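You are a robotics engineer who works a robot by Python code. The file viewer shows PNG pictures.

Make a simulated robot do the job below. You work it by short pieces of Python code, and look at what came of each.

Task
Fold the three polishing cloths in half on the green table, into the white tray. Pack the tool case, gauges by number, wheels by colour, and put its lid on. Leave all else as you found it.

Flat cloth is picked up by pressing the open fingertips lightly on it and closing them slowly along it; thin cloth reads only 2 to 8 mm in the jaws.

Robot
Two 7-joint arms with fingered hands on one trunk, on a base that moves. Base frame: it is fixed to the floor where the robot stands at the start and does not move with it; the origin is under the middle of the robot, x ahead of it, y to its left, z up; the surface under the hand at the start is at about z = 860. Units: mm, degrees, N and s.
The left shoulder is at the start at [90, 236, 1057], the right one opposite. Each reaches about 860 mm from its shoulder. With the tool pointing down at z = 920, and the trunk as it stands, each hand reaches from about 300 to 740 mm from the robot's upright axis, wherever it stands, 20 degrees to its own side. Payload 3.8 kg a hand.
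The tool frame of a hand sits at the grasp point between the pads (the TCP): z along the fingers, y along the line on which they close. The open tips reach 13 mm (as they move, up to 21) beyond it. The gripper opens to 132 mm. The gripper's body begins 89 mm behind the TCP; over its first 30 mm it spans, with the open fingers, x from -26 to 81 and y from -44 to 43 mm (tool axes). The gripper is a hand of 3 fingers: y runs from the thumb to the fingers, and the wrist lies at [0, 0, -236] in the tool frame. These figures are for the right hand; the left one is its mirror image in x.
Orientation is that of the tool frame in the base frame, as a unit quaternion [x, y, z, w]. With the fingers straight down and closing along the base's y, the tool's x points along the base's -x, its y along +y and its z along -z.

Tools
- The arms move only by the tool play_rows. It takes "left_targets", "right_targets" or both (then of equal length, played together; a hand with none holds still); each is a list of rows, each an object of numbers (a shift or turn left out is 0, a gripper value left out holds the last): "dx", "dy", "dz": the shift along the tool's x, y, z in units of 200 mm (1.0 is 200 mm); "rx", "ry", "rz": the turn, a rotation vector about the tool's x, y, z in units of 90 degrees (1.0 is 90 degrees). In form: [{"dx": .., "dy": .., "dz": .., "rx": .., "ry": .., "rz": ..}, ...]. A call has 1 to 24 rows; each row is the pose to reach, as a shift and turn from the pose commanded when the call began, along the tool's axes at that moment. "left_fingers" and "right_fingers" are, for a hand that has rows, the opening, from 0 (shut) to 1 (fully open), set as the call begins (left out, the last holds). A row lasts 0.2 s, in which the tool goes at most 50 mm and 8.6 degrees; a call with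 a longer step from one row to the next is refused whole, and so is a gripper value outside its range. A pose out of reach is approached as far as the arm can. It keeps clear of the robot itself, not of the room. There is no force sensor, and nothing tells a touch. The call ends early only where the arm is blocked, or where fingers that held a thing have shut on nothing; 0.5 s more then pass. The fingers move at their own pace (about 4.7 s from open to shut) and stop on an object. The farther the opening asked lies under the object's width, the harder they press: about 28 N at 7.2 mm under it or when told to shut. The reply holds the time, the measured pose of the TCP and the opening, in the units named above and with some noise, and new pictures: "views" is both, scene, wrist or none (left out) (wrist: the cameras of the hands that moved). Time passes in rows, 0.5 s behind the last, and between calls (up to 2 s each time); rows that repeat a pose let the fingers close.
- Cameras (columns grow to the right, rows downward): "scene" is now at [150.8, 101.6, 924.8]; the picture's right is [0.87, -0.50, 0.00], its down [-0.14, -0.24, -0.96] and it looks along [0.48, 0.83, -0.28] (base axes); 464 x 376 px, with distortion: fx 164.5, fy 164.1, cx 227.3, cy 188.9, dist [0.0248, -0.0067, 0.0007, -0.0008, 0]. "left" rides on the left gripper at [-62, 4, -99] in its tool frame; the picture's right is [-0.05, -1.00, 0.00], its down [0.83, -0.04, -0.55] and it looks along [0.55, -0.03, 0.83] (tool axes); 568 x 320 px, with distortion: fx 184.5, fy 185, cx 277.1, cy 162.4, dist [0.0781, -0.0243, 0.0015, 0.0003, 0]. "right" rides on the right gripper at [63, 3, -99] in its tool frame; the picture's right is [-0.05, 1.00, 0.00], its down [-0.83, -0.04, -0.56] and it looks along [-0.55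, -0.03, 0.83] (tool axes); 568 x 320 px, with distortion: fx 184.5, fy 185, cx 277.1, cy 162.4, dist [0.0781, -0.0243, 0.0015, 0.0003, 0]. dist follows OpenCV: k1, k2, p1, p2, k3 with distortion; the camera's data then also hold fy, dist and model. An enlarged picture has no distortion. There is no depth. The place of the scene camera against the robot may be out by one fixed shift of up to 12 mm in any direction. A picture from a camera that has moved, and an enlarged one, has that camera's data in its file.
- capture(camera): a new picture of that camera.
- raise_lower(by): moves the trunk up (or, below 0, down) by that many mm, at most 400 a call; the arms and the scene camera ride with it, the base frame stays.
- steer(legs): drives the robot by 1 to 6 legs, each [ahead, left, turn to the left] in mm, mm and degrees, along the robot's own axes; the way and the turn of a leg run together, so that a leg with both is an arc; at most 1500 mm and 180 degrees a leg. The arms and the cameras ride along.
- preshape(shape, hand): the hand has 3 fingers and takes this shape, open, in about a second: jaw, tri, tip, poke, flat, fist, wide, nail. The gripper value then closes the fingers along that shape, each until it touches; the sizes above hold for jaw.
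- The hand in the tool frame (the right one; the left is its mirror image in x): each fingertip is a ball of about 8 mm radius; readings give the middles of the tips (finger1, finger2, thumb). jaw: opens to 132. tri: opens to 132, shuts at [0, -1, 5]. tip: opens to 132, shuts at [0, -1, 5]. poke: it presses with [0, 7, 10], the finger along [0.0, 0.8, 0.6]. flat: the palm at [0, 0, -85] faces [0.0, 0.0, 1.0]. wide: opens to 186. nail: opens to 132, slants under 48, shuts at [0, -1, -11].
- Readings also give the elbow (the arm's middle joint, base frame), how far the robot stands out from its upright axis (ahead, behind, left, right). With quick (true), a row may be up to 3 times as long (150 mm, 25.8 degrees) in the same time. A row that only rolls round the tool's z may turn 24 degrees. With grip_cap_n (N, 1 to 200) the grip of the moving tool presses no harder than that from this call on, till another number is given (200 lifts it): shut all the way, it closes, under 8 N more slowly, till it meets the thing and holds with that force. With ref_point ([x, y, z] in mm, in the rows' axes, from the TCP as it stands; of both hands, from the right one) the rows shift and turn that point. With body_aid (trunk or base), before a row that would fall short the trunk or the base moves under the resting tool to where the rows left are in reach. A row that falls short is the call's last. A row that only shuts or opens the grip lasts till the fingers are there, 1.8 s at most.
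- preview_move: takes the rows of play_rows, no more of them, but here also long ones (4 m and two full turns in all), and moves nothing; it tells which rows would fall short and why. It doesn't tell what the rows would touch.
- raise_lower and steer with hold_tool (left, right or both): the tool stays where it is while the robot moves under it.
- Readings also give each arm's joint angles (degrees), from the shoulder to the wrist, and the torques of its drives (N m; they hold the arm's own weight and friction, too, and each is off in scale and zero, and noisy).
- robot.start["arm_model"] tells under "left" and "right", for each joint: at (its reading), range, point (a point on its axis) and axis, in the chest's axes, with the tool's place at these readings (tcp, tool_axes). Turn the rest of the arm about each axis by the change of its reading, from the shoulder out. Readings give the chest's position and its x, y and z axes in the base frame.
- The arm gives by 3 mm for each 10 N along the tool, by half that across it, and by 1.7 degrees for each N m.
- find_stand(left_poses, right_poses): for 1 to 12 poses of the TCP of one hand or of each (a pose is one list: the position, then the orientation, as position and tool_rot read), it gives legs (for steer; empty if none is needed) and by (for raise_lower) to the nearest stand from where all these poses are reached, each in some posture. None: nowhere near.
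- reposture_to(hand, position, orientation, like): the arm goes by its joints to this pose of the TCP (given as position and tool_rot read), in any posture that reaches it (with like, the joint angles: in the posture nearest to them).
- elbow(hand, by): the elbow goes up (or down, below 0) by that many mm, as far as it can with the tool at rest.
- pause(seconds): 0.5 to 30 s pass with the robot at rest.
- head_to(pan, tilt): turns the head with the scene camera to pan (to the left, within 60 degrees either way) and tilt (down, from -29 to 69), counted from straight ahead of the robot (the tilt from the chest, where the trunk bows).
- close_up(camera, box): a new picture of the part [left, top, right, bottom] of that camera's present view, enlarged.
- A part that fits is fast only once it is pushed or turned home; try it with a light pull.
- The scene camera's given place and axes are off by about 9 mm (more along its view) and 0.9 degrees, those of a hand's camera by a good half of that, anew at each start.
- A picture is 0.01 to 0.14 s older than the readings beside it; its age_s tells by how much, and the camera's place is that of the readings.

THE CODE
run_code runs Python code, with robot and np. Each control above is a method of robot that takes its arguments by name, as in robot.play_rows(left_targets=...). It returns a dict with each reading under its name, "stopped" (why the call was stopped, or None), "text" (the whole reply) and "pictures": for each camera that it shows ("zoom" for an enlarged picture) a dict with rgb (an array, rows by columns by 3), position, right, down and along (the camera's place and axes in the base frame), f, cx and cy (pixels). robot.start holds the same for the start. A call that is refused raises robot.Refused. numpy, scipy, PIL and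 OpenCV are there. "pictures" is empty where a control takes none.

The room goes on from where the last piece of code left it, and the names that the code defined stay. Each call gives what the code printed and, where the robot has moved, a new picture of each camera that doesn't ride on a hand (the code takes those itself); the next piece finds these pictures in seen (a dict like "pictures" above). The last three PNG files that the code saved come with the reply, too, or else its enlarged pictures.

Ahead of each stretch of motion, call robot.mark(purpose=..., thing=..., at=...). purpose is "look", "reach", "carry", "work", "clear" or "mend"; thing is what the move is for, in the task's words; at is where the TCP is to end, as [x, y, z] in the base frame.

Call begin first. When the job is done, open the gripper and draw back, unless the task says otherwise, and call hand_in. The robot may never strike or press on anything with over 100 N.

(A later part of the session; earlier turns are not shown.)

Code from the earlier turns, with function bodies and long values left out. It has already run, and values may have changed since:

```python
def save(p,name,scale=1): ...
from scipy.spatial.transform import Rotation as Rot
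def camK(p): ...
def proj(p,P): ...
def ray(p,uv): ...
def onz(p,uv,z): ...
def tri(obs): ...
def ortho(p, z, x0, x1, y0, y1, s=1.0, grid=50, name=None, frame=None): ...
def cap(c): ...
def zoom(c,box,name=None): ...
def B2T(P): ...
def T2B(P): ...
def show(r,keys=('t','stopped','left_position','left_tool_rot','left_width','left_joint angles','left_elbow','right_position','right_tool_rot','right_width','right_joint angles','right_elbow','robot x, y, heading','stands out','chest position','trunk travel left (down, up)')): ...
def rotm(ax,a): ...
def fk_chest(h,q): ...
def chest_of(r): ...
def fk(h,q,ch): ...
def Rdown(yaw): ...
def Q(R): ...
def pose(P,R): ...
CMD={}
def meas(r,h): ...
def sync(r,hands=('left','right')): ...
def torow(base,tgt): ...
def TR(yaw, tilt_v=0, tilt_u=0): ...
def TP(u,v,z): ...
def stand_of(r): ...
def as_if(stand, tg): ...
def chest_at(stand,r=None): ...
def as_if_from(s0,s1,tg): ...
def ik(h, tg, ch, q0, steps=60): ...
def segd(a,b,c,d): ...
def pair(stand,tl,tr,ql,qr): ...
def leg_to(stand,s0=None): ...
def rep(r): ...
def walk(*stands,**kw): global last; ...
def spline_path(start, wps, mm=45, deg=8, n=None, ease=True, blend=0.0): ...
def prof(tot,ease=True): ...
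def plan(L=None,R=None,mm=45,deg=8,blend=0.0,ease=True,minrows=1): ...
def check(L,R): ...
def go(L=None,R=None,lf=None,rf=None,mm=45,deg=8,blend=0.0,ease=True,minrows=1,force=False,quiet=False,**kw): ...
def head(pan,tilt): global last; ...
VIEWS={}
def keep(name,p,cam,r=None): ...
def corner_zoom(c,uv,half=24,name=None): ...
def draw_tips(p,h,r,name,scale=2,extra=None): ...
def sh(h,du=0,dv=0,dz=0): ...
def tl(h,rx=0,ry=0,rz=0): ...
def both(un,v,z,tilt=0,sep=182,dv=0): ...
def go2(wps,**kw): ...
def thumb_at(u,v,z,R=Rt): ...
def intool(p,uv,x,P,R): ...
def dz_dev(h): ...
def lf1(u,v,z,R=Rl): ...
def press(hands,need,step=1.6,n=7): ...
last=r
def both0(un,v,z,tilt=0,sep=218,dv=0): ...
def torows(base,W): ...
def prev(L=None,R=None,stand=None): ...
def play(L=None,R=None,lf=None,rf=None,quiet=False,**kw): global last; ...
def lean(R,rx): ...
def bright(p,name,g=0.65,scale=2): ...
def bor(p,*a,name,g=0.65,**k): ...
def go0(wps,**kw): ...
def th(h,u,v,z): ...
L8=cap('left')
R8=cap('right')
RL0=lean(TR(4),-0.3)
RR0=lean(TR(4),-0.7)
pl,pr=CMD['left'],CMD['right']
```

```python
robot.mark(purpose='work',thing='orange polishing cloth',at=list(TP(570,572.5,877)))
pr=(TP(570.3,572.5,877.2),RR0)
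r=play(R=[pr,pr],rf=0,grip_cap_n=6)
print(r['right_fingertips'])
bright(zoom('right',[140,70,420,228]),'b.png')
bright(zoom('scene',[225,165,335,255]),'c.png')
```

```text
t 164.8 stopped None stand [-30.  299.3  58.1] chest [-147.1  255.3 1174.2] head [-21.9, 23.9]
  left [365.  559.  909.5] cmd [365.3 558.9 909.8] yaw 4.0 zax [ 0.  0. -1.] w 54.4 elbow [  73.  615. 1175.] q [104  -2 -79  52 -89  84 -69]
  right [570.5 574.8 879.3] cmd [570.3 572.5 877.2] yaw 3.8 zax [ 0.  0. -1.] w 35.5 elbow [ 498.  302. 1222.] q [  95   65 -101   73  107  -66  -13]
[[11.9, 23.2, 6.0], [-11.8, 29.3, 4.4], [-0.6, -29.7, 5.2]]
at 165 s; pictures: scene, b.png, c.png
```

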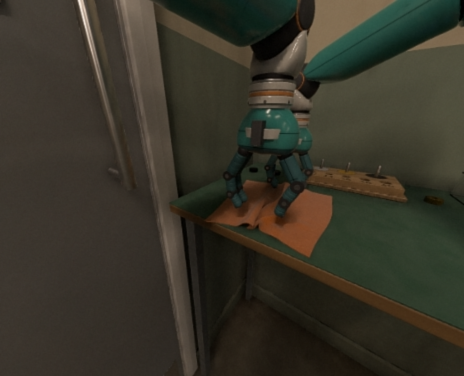

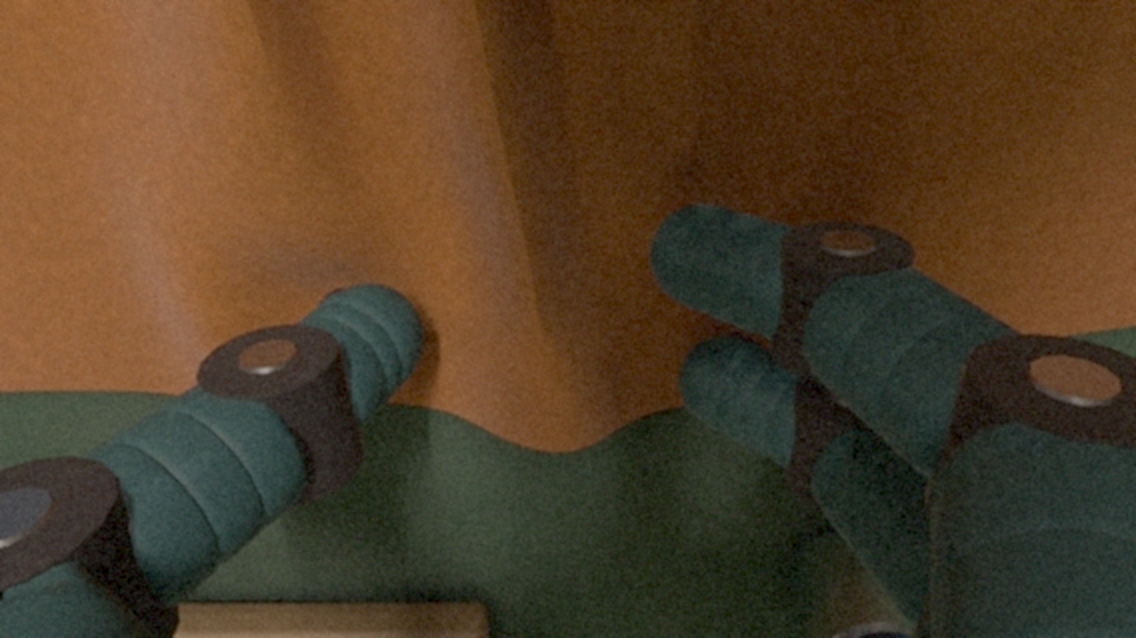

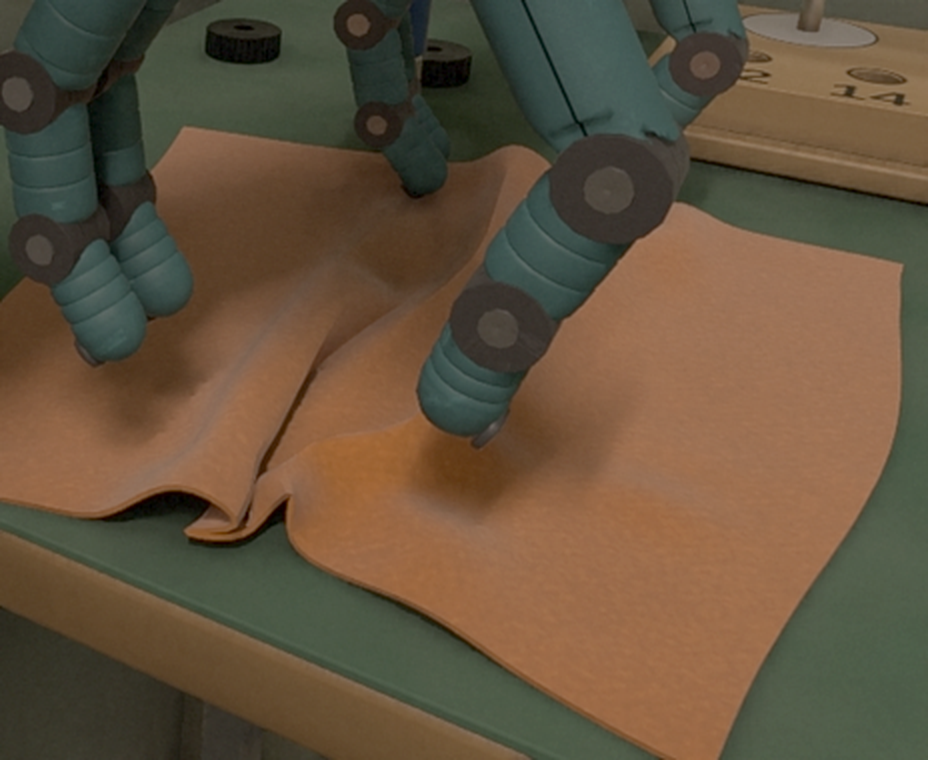

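```python
pr=(TP(570.3,573,878.4),RR0)
r=play(R=[pr]*3,rf=0,grip_cap_n=12)
print(r['right_fingertips'])
bright(zoom('right',[140,70,420,228]),'b.png')
bright(zoom('scene',[225,165,335,255]),'c.png')
```

```text
t 165.9 stopped None stand [-30.  299.3  58.1] chest [-146.7  256.  1174. ] head [-21.9, 23.9]
  left [365.5 559.1 910. ] cmd [365.3 558.9 909.8] yaw 4.0 zax [ 0.  0. -1.] w 54.4 elbow [  73.  615. 1176.] q [105  -2 -79  52 -89  84 -69]
  right [569.9 575.3 877.7] cmd [570.3 573.  878.4] yaw 4.0 zax [-0.  0. -1.] w 20.7 elbow [ 497.  301. 1221.] q [  94   65 -101   73  107  -66  -13]
[[12.1, 10.8, 3.5], [-12.4, 19.1, 4.0], [0.0, -15.1, 2.3]]
at 166 s; pictures: scene, b.png, c.png
```

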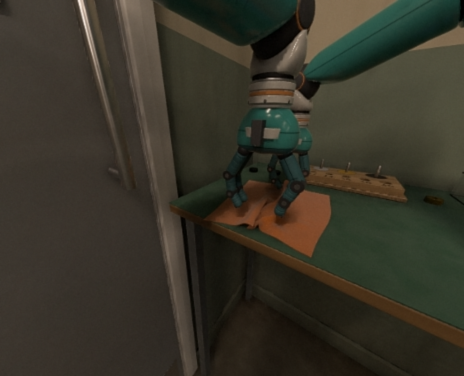

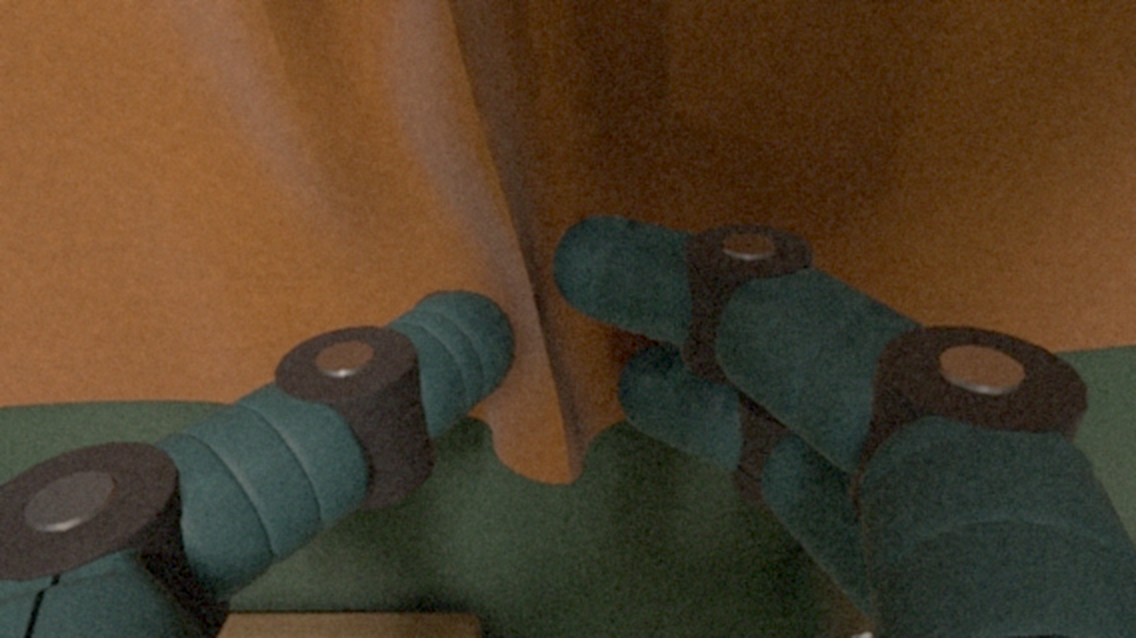

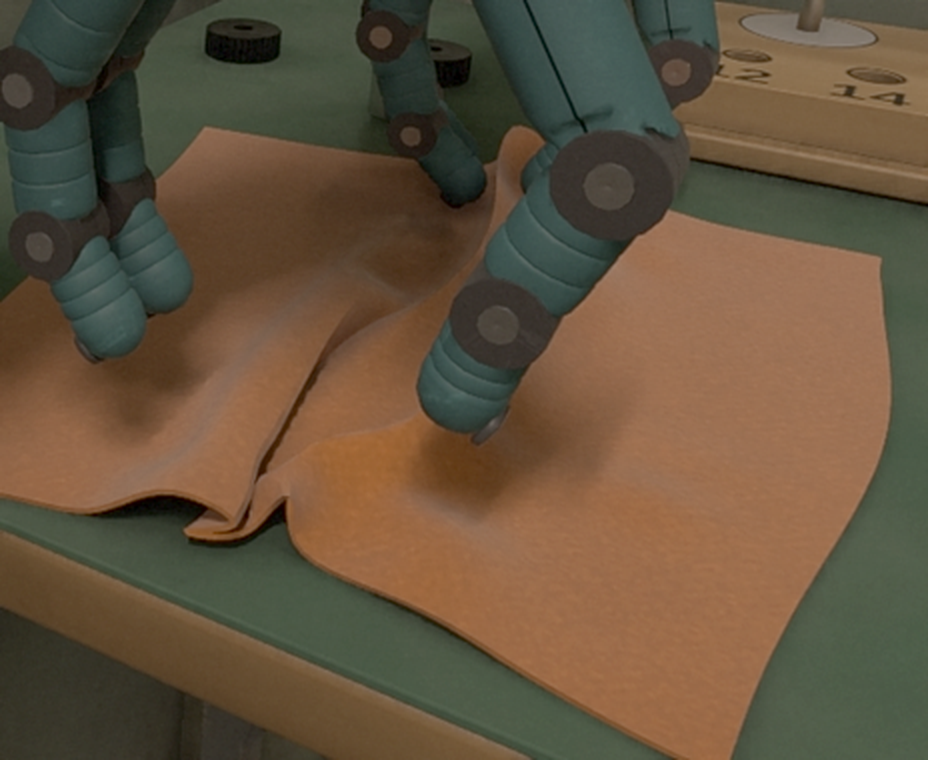

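```python
robot.mark(purpose='mend',thing='orange polishing cloth',at=list(TP(368,558,876)))
Wl=[(TP(366,558.5,z),RL0) for z in (905,896,887,881,877.3)]
r=play(L=Wl,R=[pr]*5,lf=0.56,rf=0,grip_cap_n=200)
print(dz_dev('left'),r['left_fingertips'],r['right_fingertips'])
Wl=[(TP(366,558.5,z),RL0) for z in np.linspace(877.2,875,10)]
r=play(L=Wl,lf=1.0)
print(dz_dev('left'),r['left_fingertips'])
bright(zoom('right',[140,70,420,228]),'b.png')
bright(cap('left'),'a.png')
bright(zoom('scene',[185,160,345,290]),'c.png')
```

```text
t 167.6 stopped None stand [-30.  299.3  58.1] chest [-147.   255.3 1174.2] head [-21.9, 23.9]
  left [365.9 558.7 879.1] cmd [366.  558.5 877.3] yaw 4.0 zax [-0.  0. -1.] w 74.0 elbow [  75.  607. 1158.] q [102  -5 -80  49 -90  82 -70]
  right [569.1 574.6 877.8] cmd [570.3 573.  878.4] yaw 3.9 zax [-0.  0. -1.] w 5.5 elbow [ 498.  302. 1221.] q [  94   65 -101   73  108  -66  -14]
1.8000000000000682 [[-12.2, 45.2, 4.9], [11.2, 45.3, 5.3], [-0.8, -46.2, 5.2]] [[11.9, 5.1, 3.6], [-12.6, 10.2, 2.0], [-0.5, -4.6, 0.2]]
t 170.6 stopped None stand [-30.  299.3  58.1] chest [-147.   255.2 1174.2] head [-21.9, 23.9]
  left [365.7 557.3 878. ] cmd [366.  558.5 875. ] yaw 4.0 zax [-0.  0. -1.] w 129.9 elbow [  76.  607. 1157.] q [102  -5 -80  48 -90  82 -70]
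  right [569.  574.5 877.8] cmd [570.3 573.  878.4] yaw 3.9 zax [-0.  0. -1.] w 5.5 elbow [ 498.  302. 1221.] q [  94   65 -101   73  108  -66  -14]
3.0 [[-12.3, 73.4, 4.7], [11.8, 74.0, 5.7], [0.1, -74.5, 3.7]]
at 171 s; pictures: scene, b.png, a.png, c.png
```

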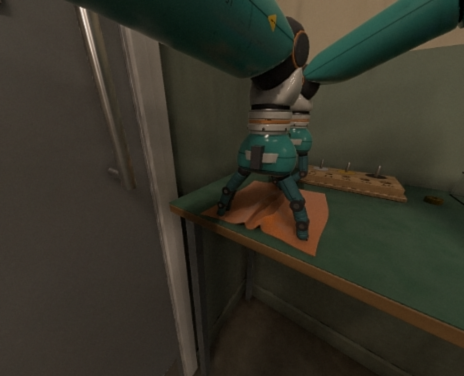

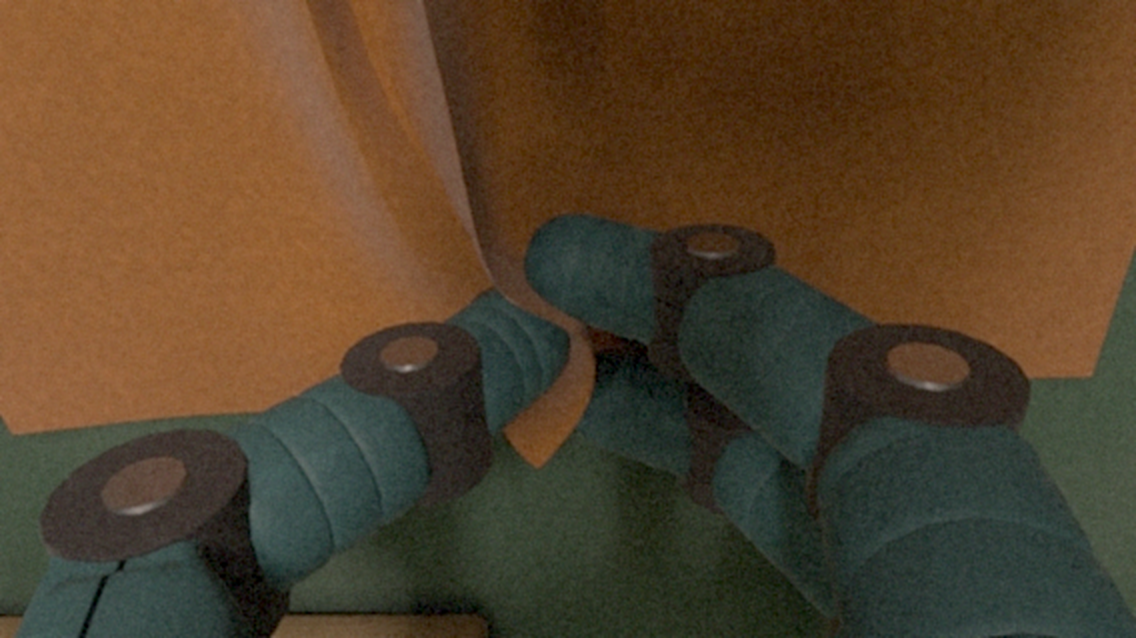

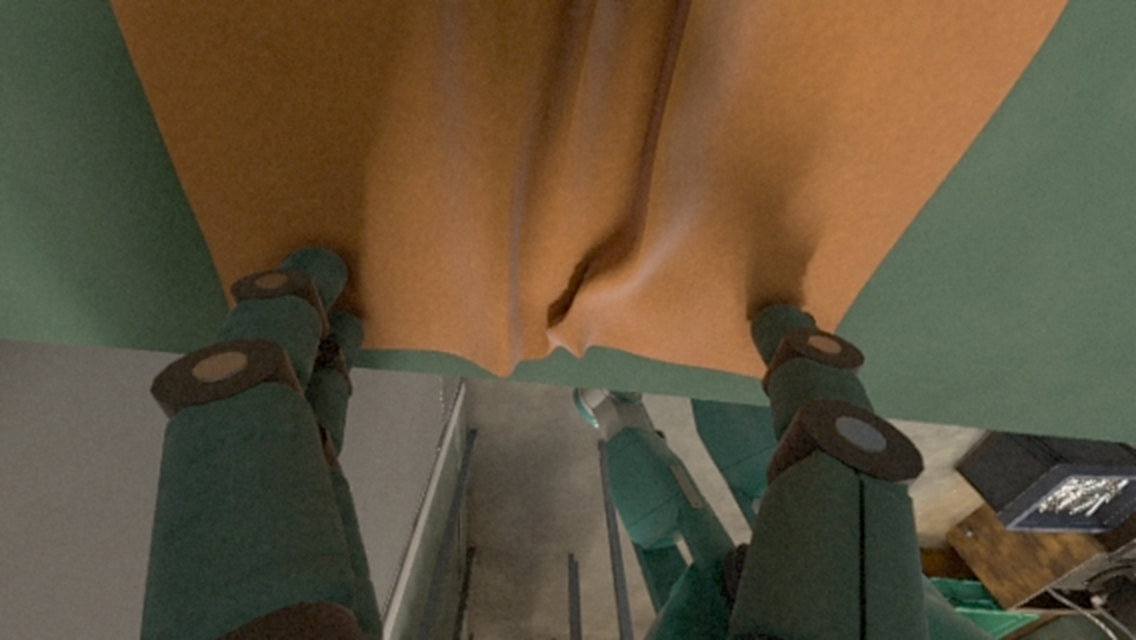

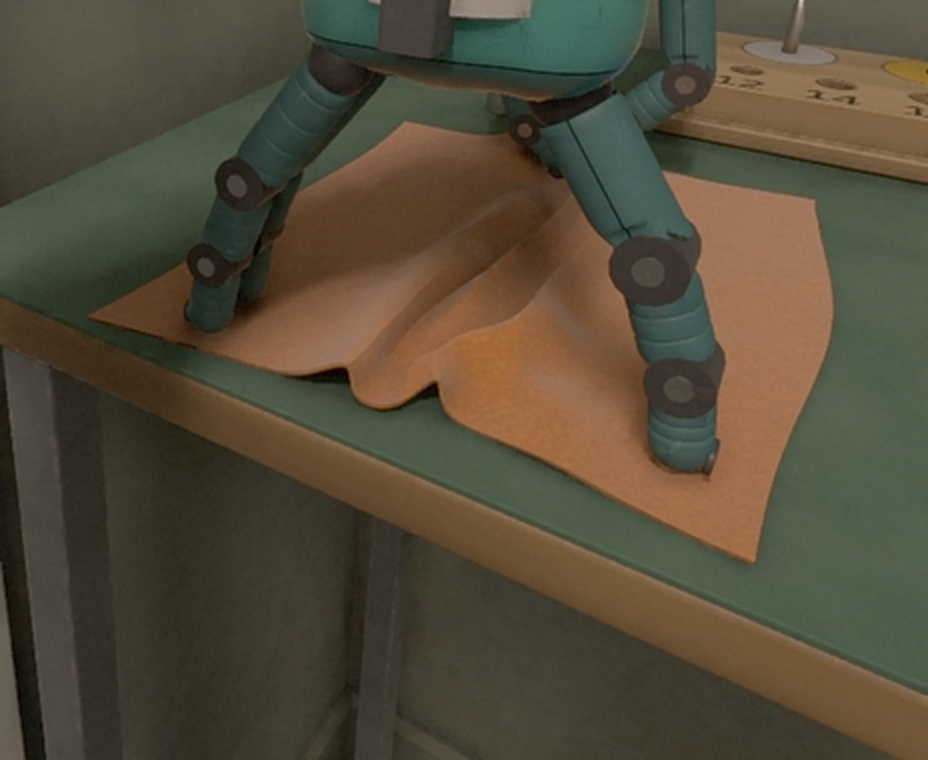

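```python
robot.mark(purpose='reach',thing='orange polishing cloth',at=list(TP(366,560,877)))
r=play(L=[(TP(366,558.5,z),RL0) for z in (884,892,896)],quiet=True)
r=play(L=[(TP(366,559,z),RL0) for z in np.linspace(897,897.5,11)],lf=0.43)
bor(cap('left'),864,300,470,410,730,3,10,name='a.png')
bor(cap('right'),864,500,670,410,730,3,10,name='b.png')
bright(zoom('scene',[185,160,345,290]),'c.png')
```

```text
t 174.5 stopped None stand [-30.1 299.3  58.1] chest [-146.9  255.7 1174.1] head [-21.9, 23.9]
  left [366.1 558.6 896.7] cmd [366.  559.  897.5] yaw 4.0 zax [-0.  0. -1.] w 55.9 elbow [  75.  610. 1168.] q [104  -4 -79  50 -89  83 -70]
  right [569.1 574.5 877.8] cmd [570.3 573.  878.4] yaw 3.9 zax [-0.  0. -1.] w 5.5 elbow [ 498.  302. 1221.] q [  94   65 -101   73  108  -67  -14]
at 175 s; pictures: scene, a.png, b.png, c.png
```

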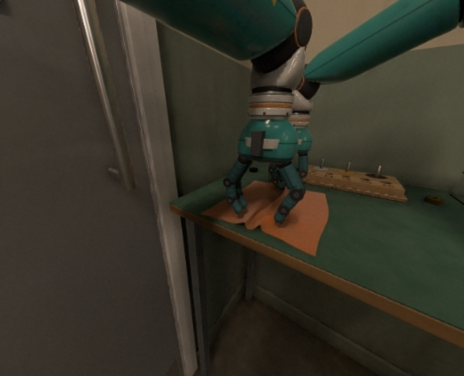

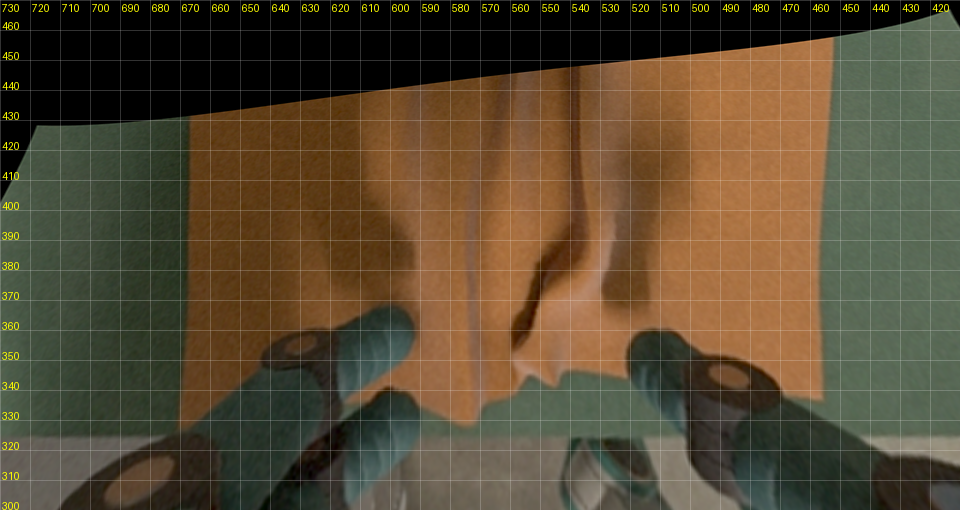

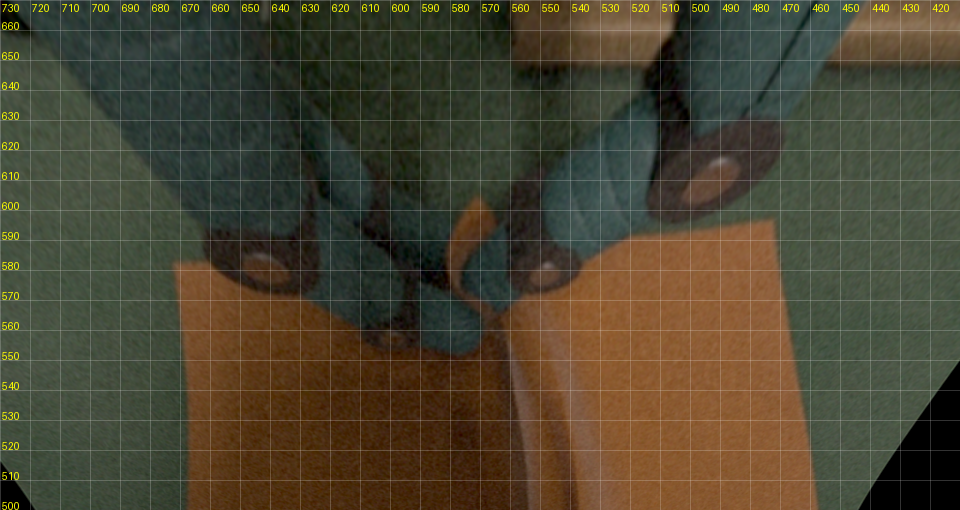

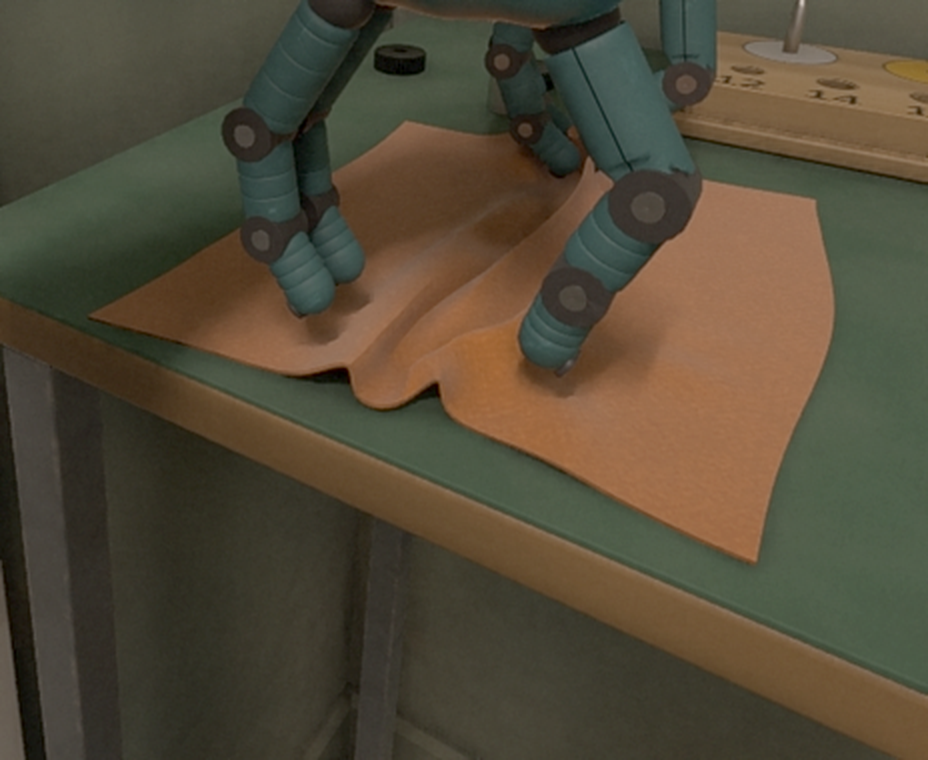

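```python
robot.mark(purpose='work',thing='orange polishing cloth',at=list(TP(365,562,877)))
r=play(L=[(TP(365,562,z),RL0) for z in (895,892,888,884,880,877.6)],lf=0.30,quiet=True)
print(dz_dev('left'),r['left_width'],r['left_fingertips'])
pl=CMD['left']
r=play(L=[pl]*3,lf=0,grip_cap_n=10)
print(r['left_fingertips'])
bright(zoom('left',[180,90,380,202]),'a.png')
bright(zoom('scene',[205,185,315,275]),'c.png')
```

```text
1.6000000000000227 38.9 [[-12.0, 27.3, 4.4], [12.2, 25.6, 5.5], [0.2, -27.7, 3.9]]
t 178.9 stopped None stand [-30.1 299.3  58.1] chest [-147.1  255.8 1174.1] head [-21.9, 23.9]
  left [365.2 563.3 878.6] cmd [365.  562.  877.6] yaw 4.0 zax [-0.  0. -1.] w 8.5 elbow [  75.  609. 1158.] q [102  -4 -81  48 -90  82 -71]
  right [569.  574.6 877.9] cmd [570.3 573.  878.4] yaw 3.9 zax [-0.  0. -1.] w 5.5 elbow [ 498.  302. 1221.] q [  94   65 -101   73  108  -67  -14]
[[-11.5, 18.3, 4.1], [11.9, 20.7, 4.1], [-0.2, 1.6, 1.1]]
at 179 s; pictures: scene, a.png, c.png
```

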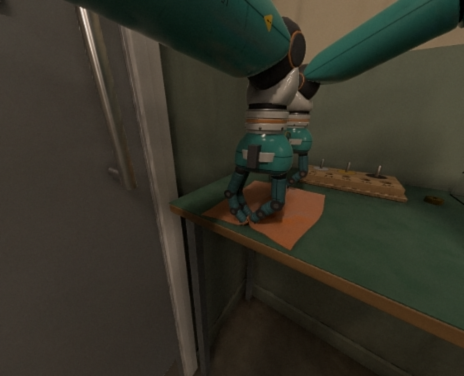

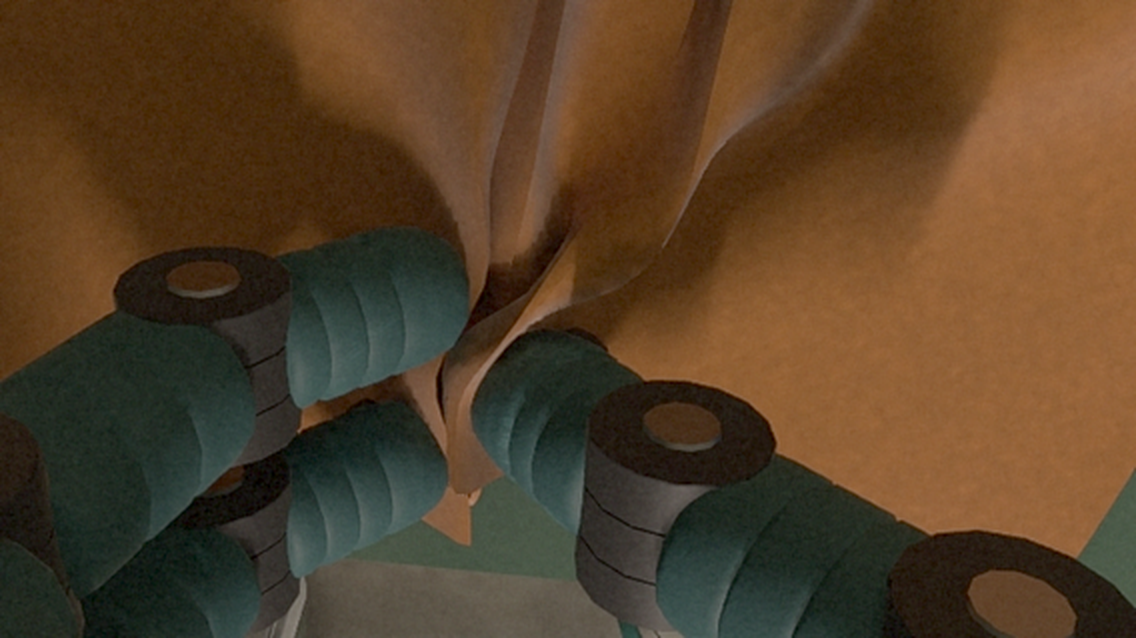

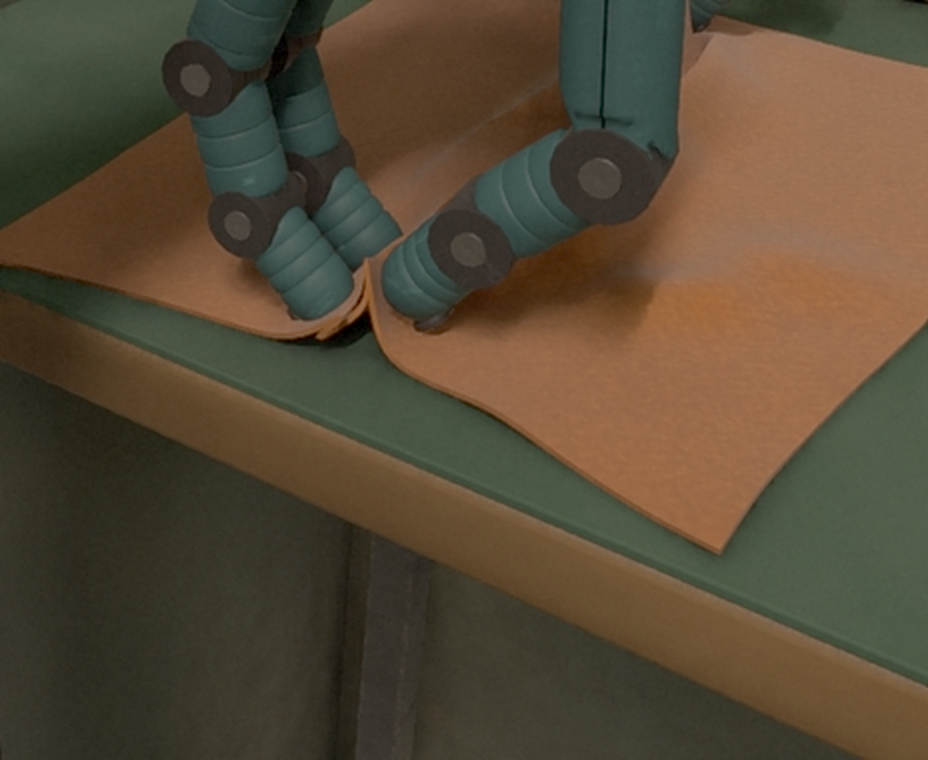

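```python
robot.mark(purpose='work',thing='orange polishing cloth',at=list(TP(570,574,985)))
r=go(L=[(TP(365,565,910),TR(2))],R=[(TP(570.5,574,910),TR(2))],mm=7)
print(r['left_fingertips'],r['right_fingertips'])
bright(zoom('left',[180,90,380,202]),'a.png')
bright(zoom('scene',[185,150,345,280]),'c.png')
```

```text
t 180.6 stopped None stand [-30.  299.3  58.1] chest [-146.4  256.2 1174.1] head [-21.9, 23.9]
  left [365.3 565.1 909.4] cmd [365. 565. 910.] yaw 2.2 zax [-0.  0. -1.] w 8.1 elbow [  73.  616. 1175.] q [104  -2 -79  50 -88  84 -72]
  right [569.9 574.5 907.5] cmd [570.5 574.  910. ] yaw 2.2 zax [-0. -0. -1.] w 4.4 elbow [ 497.  300. 1234.] q [  97   66 -100   73  108  -71  -12]
[[-11.5, 18.3, 4.1], [12.0, 19.6, 3.9], [-0.2, 1.6, 1.1]] [[11.7, 5.0, 4.9], [-12.6, 10.2, 2.0], [0.8, -5.6, 2.6]]
at 181 s; pictures: scene, a.png, c.png
```

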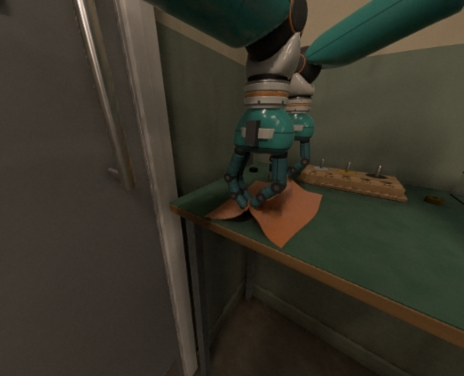

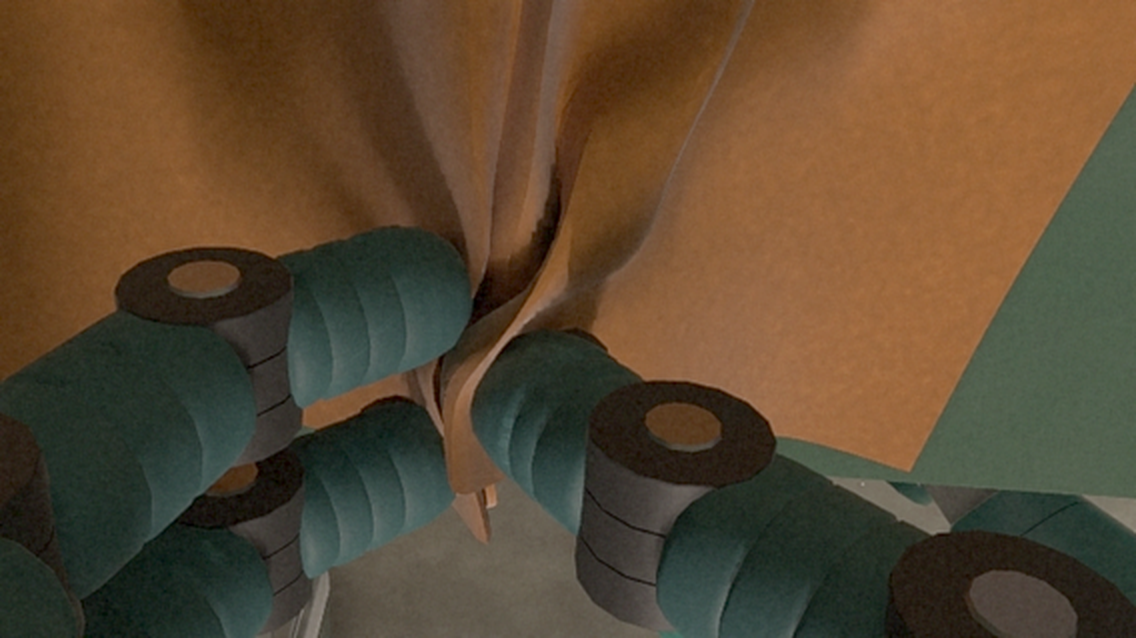

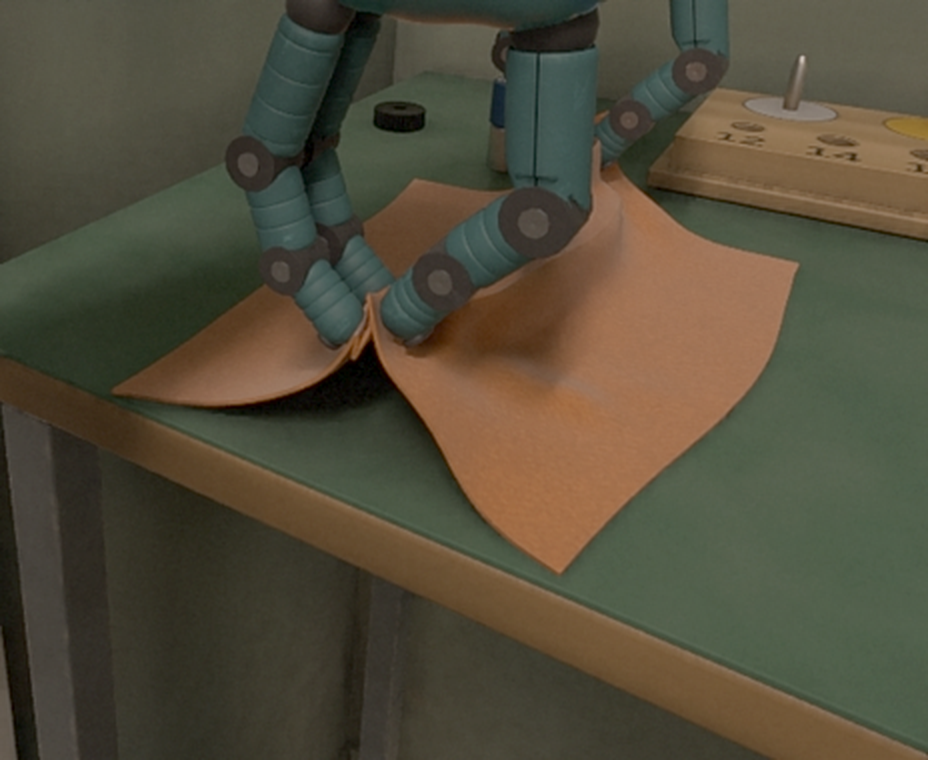

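```python
sync(last,['right'])
SEP=205.5
def go0(wps,**kw):
    W=[((TP(w[0],w[1]-9,w[2]),TR(0,tilt_u=w[3])),(TP(w[0]+SEP,w[1]+(w[4] if len(w)>4 else 0),w[2]),TR(0,tilt_u=w[3]))) for w in wps]
    return go(L=[w[0] for w in W],R=[w[1] for w in W],**kw)
robot.mark(purpose='work',thing='orange polishing cloth',at=list(TP(571,478,900)))
r=go0([(366,578,982,0)],mm=20)
bright(zoom('scene',[170,110,350,260]),'a.png')
r=go0([(366,560,960,2),(366,520,930,3),(366,480,900,3)],mm=20,blend=1)
bright(zoom('scene',[230,160,400,300]),'b.png')
bor(cap('right'),866,480,650,430,640,4,10,name='c.png')
```

```text
t 182.1 stopped None stand [-30.  299.3  58.1] chest [-146.4  256.3 1174. ] head [-21.9, 23.9]
  left [367.1 569.6 981.1] cmd [366. 569. 982.] yaw 0.3 zax [-0. -0. -1.] w 7.8 elbow [  72.  615. 1215.] q [111   0 -74  50 -84  90 -75]
  right [571.9 578.3 981.9] cmd [571.5 578.  982. ] yaw -0.2 zax [-0. -0. -1.] w 4.4 elbow [ 492.  294. 1267.] q [104  68 -99  73 110 -79 -10]
t 185.2 stopped None stand [-30.  299.3  58.1] chest [-146.4  256.4 1173.9] head [-21.9, 23.9]
  left [366.3 471.6 900. ] cmd [366. 471. 900.] yaw -0.1 zax [-0.   0.1 -1. ] w 7.8 elbow [  93.  573. 1176.] q [107 -10 -80  55 -89  84 -62]
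  right [572.1 480.5 900.8] cmd [571.5 480.  900. ] yaw -0.2 zax [ 0.  0. -1.] w 4.4 elbow [ 508.  201. 1253.] q [  97   84 -104   94  104  -63   -7]
at 185 s; pictures: scene, a.png, b.png, c.png
```

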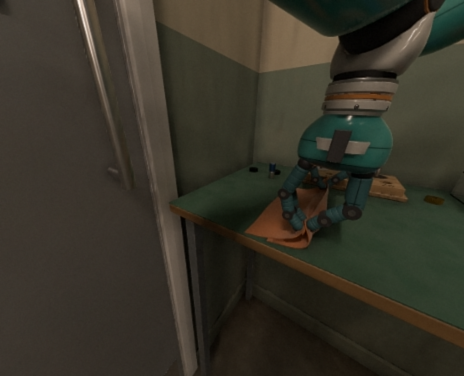

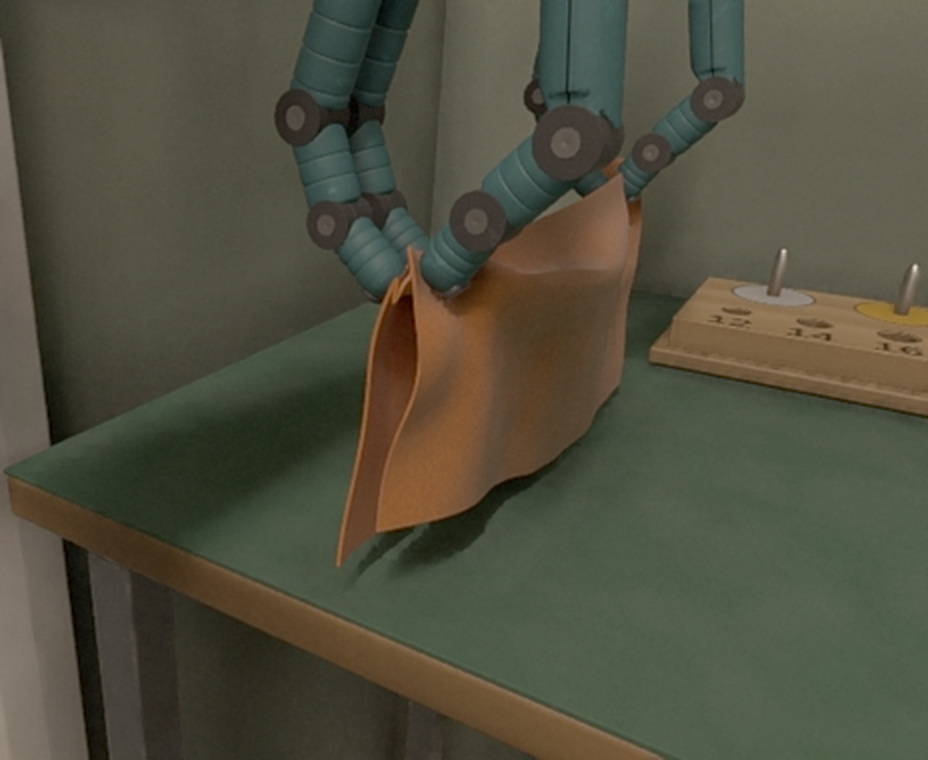

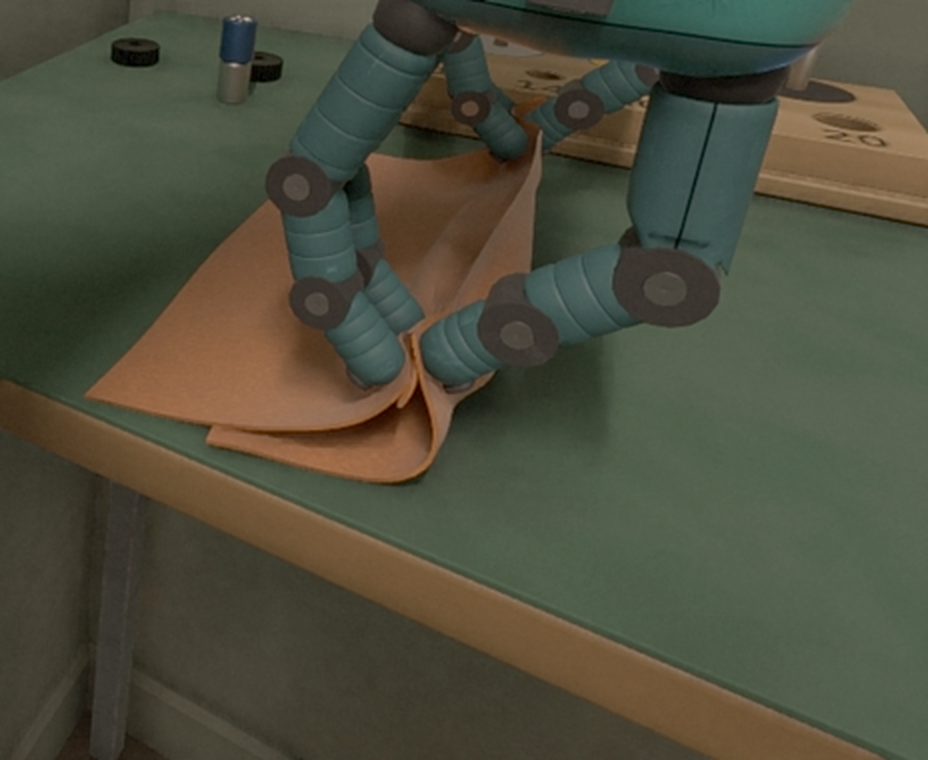

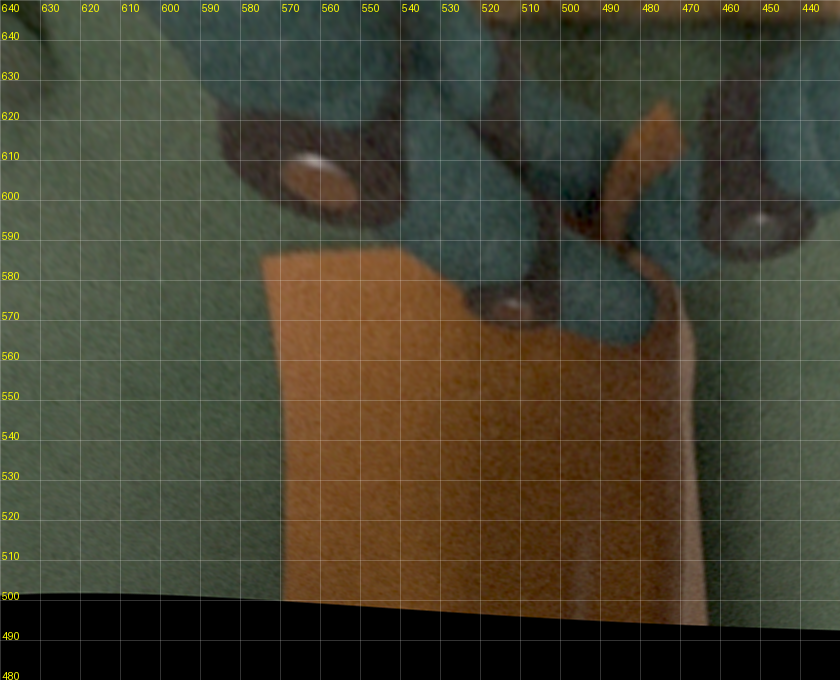

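```python
rep(last)
print(stand_of(last))
pL=cap('left');pR=cap('right');pS=cap('scene')
save(pL,'l.png',2);save(pR,'r.png',2);save(pS,'s.png',2)
```

```text
t 185.2 stopped None stand [-30.  299.3  58.1] chest [-146.4  256.4 1173.9] head [-21.9, 23.9]
  left [366.3 471.6 900. ] cmd [366. 471. 900.] yaw -0.1 zax [-0.   0.1 -1. ] w 7.8 elbow [  93.  573. 1176.] q [107 -10 -80  55 -89  84 -62]
  right [572.1 480.5 900.8] cmd [571.5 480.  900. ] yaw -0.2 zax [ 0.  0. -1.] w 4.4 elbow [ 508.  201. 1253.] q [  97   84 -104   94  104  -63   -7]
[-30.  299.3  58.1]
at 185 s; pictures: l.png, r.png, s.png
```

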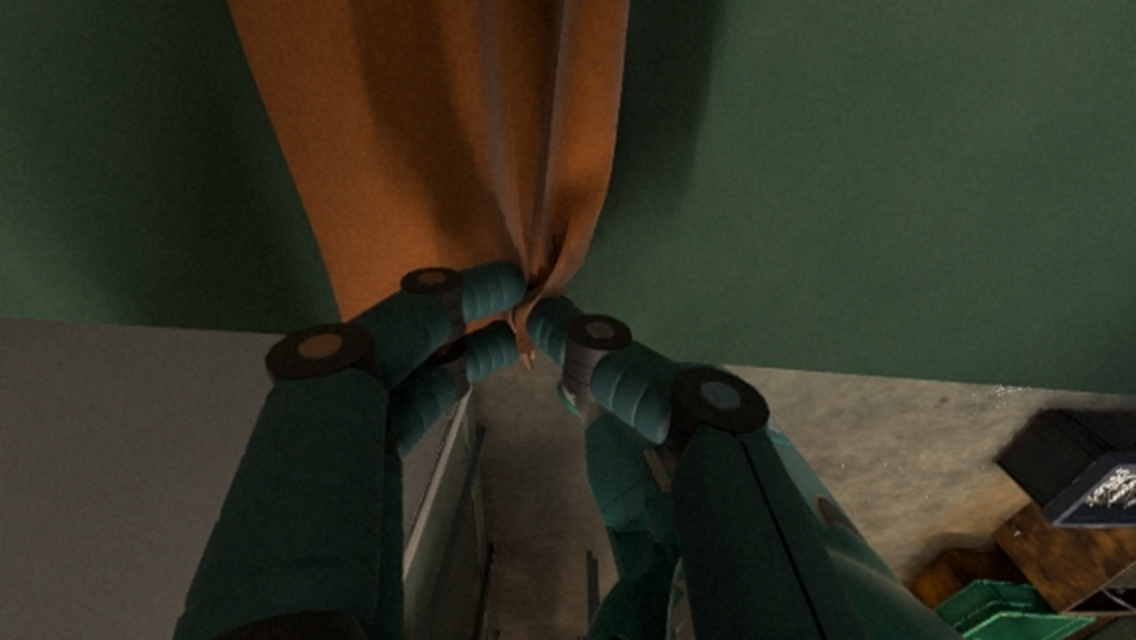

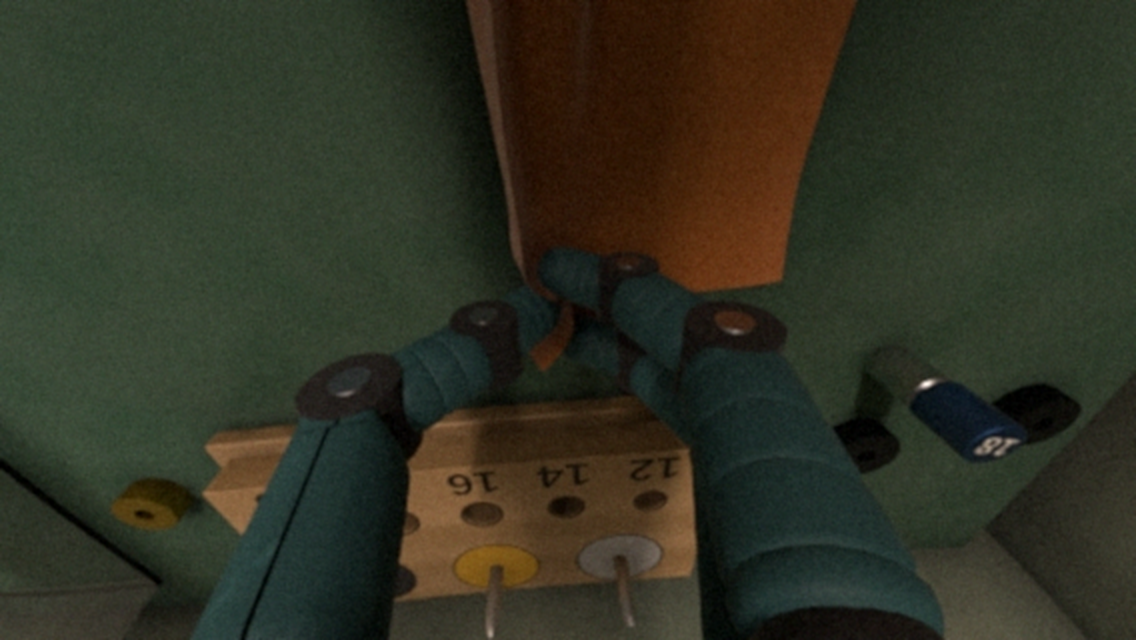

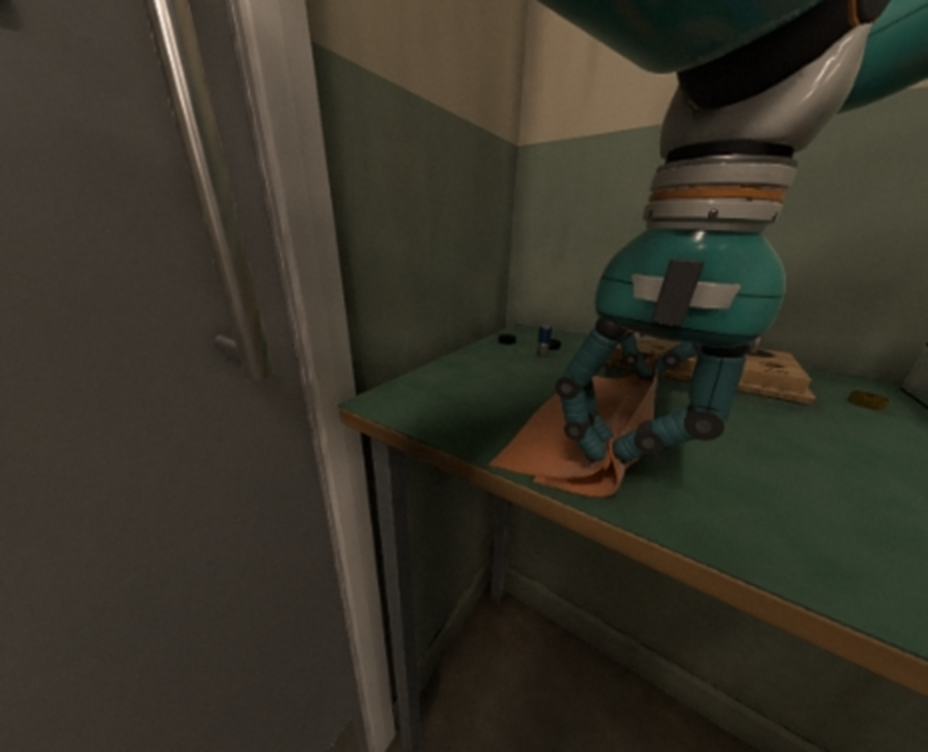

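```python
print(list(VIEWS.keys()))
zA1=zoom('right',[170,190,370,320]); zA2=zoom('right',[400,160,560,260]); zA3=zoom('right',[30,190,190,300])
bright(zA1,'a.png',1.6);bright(zA2,'b.png',2.0);bright(zA3,'c.png',1.6)
```

```text
['ZL2', 'ZR2', 'ZS2', 'L4', 'R4', 'S4', 'S5', 'L6', 'R6', 'S6', 'S7', 'L8', 'R8']
at 185 s; pictures: a.png, b.png, c.png
```

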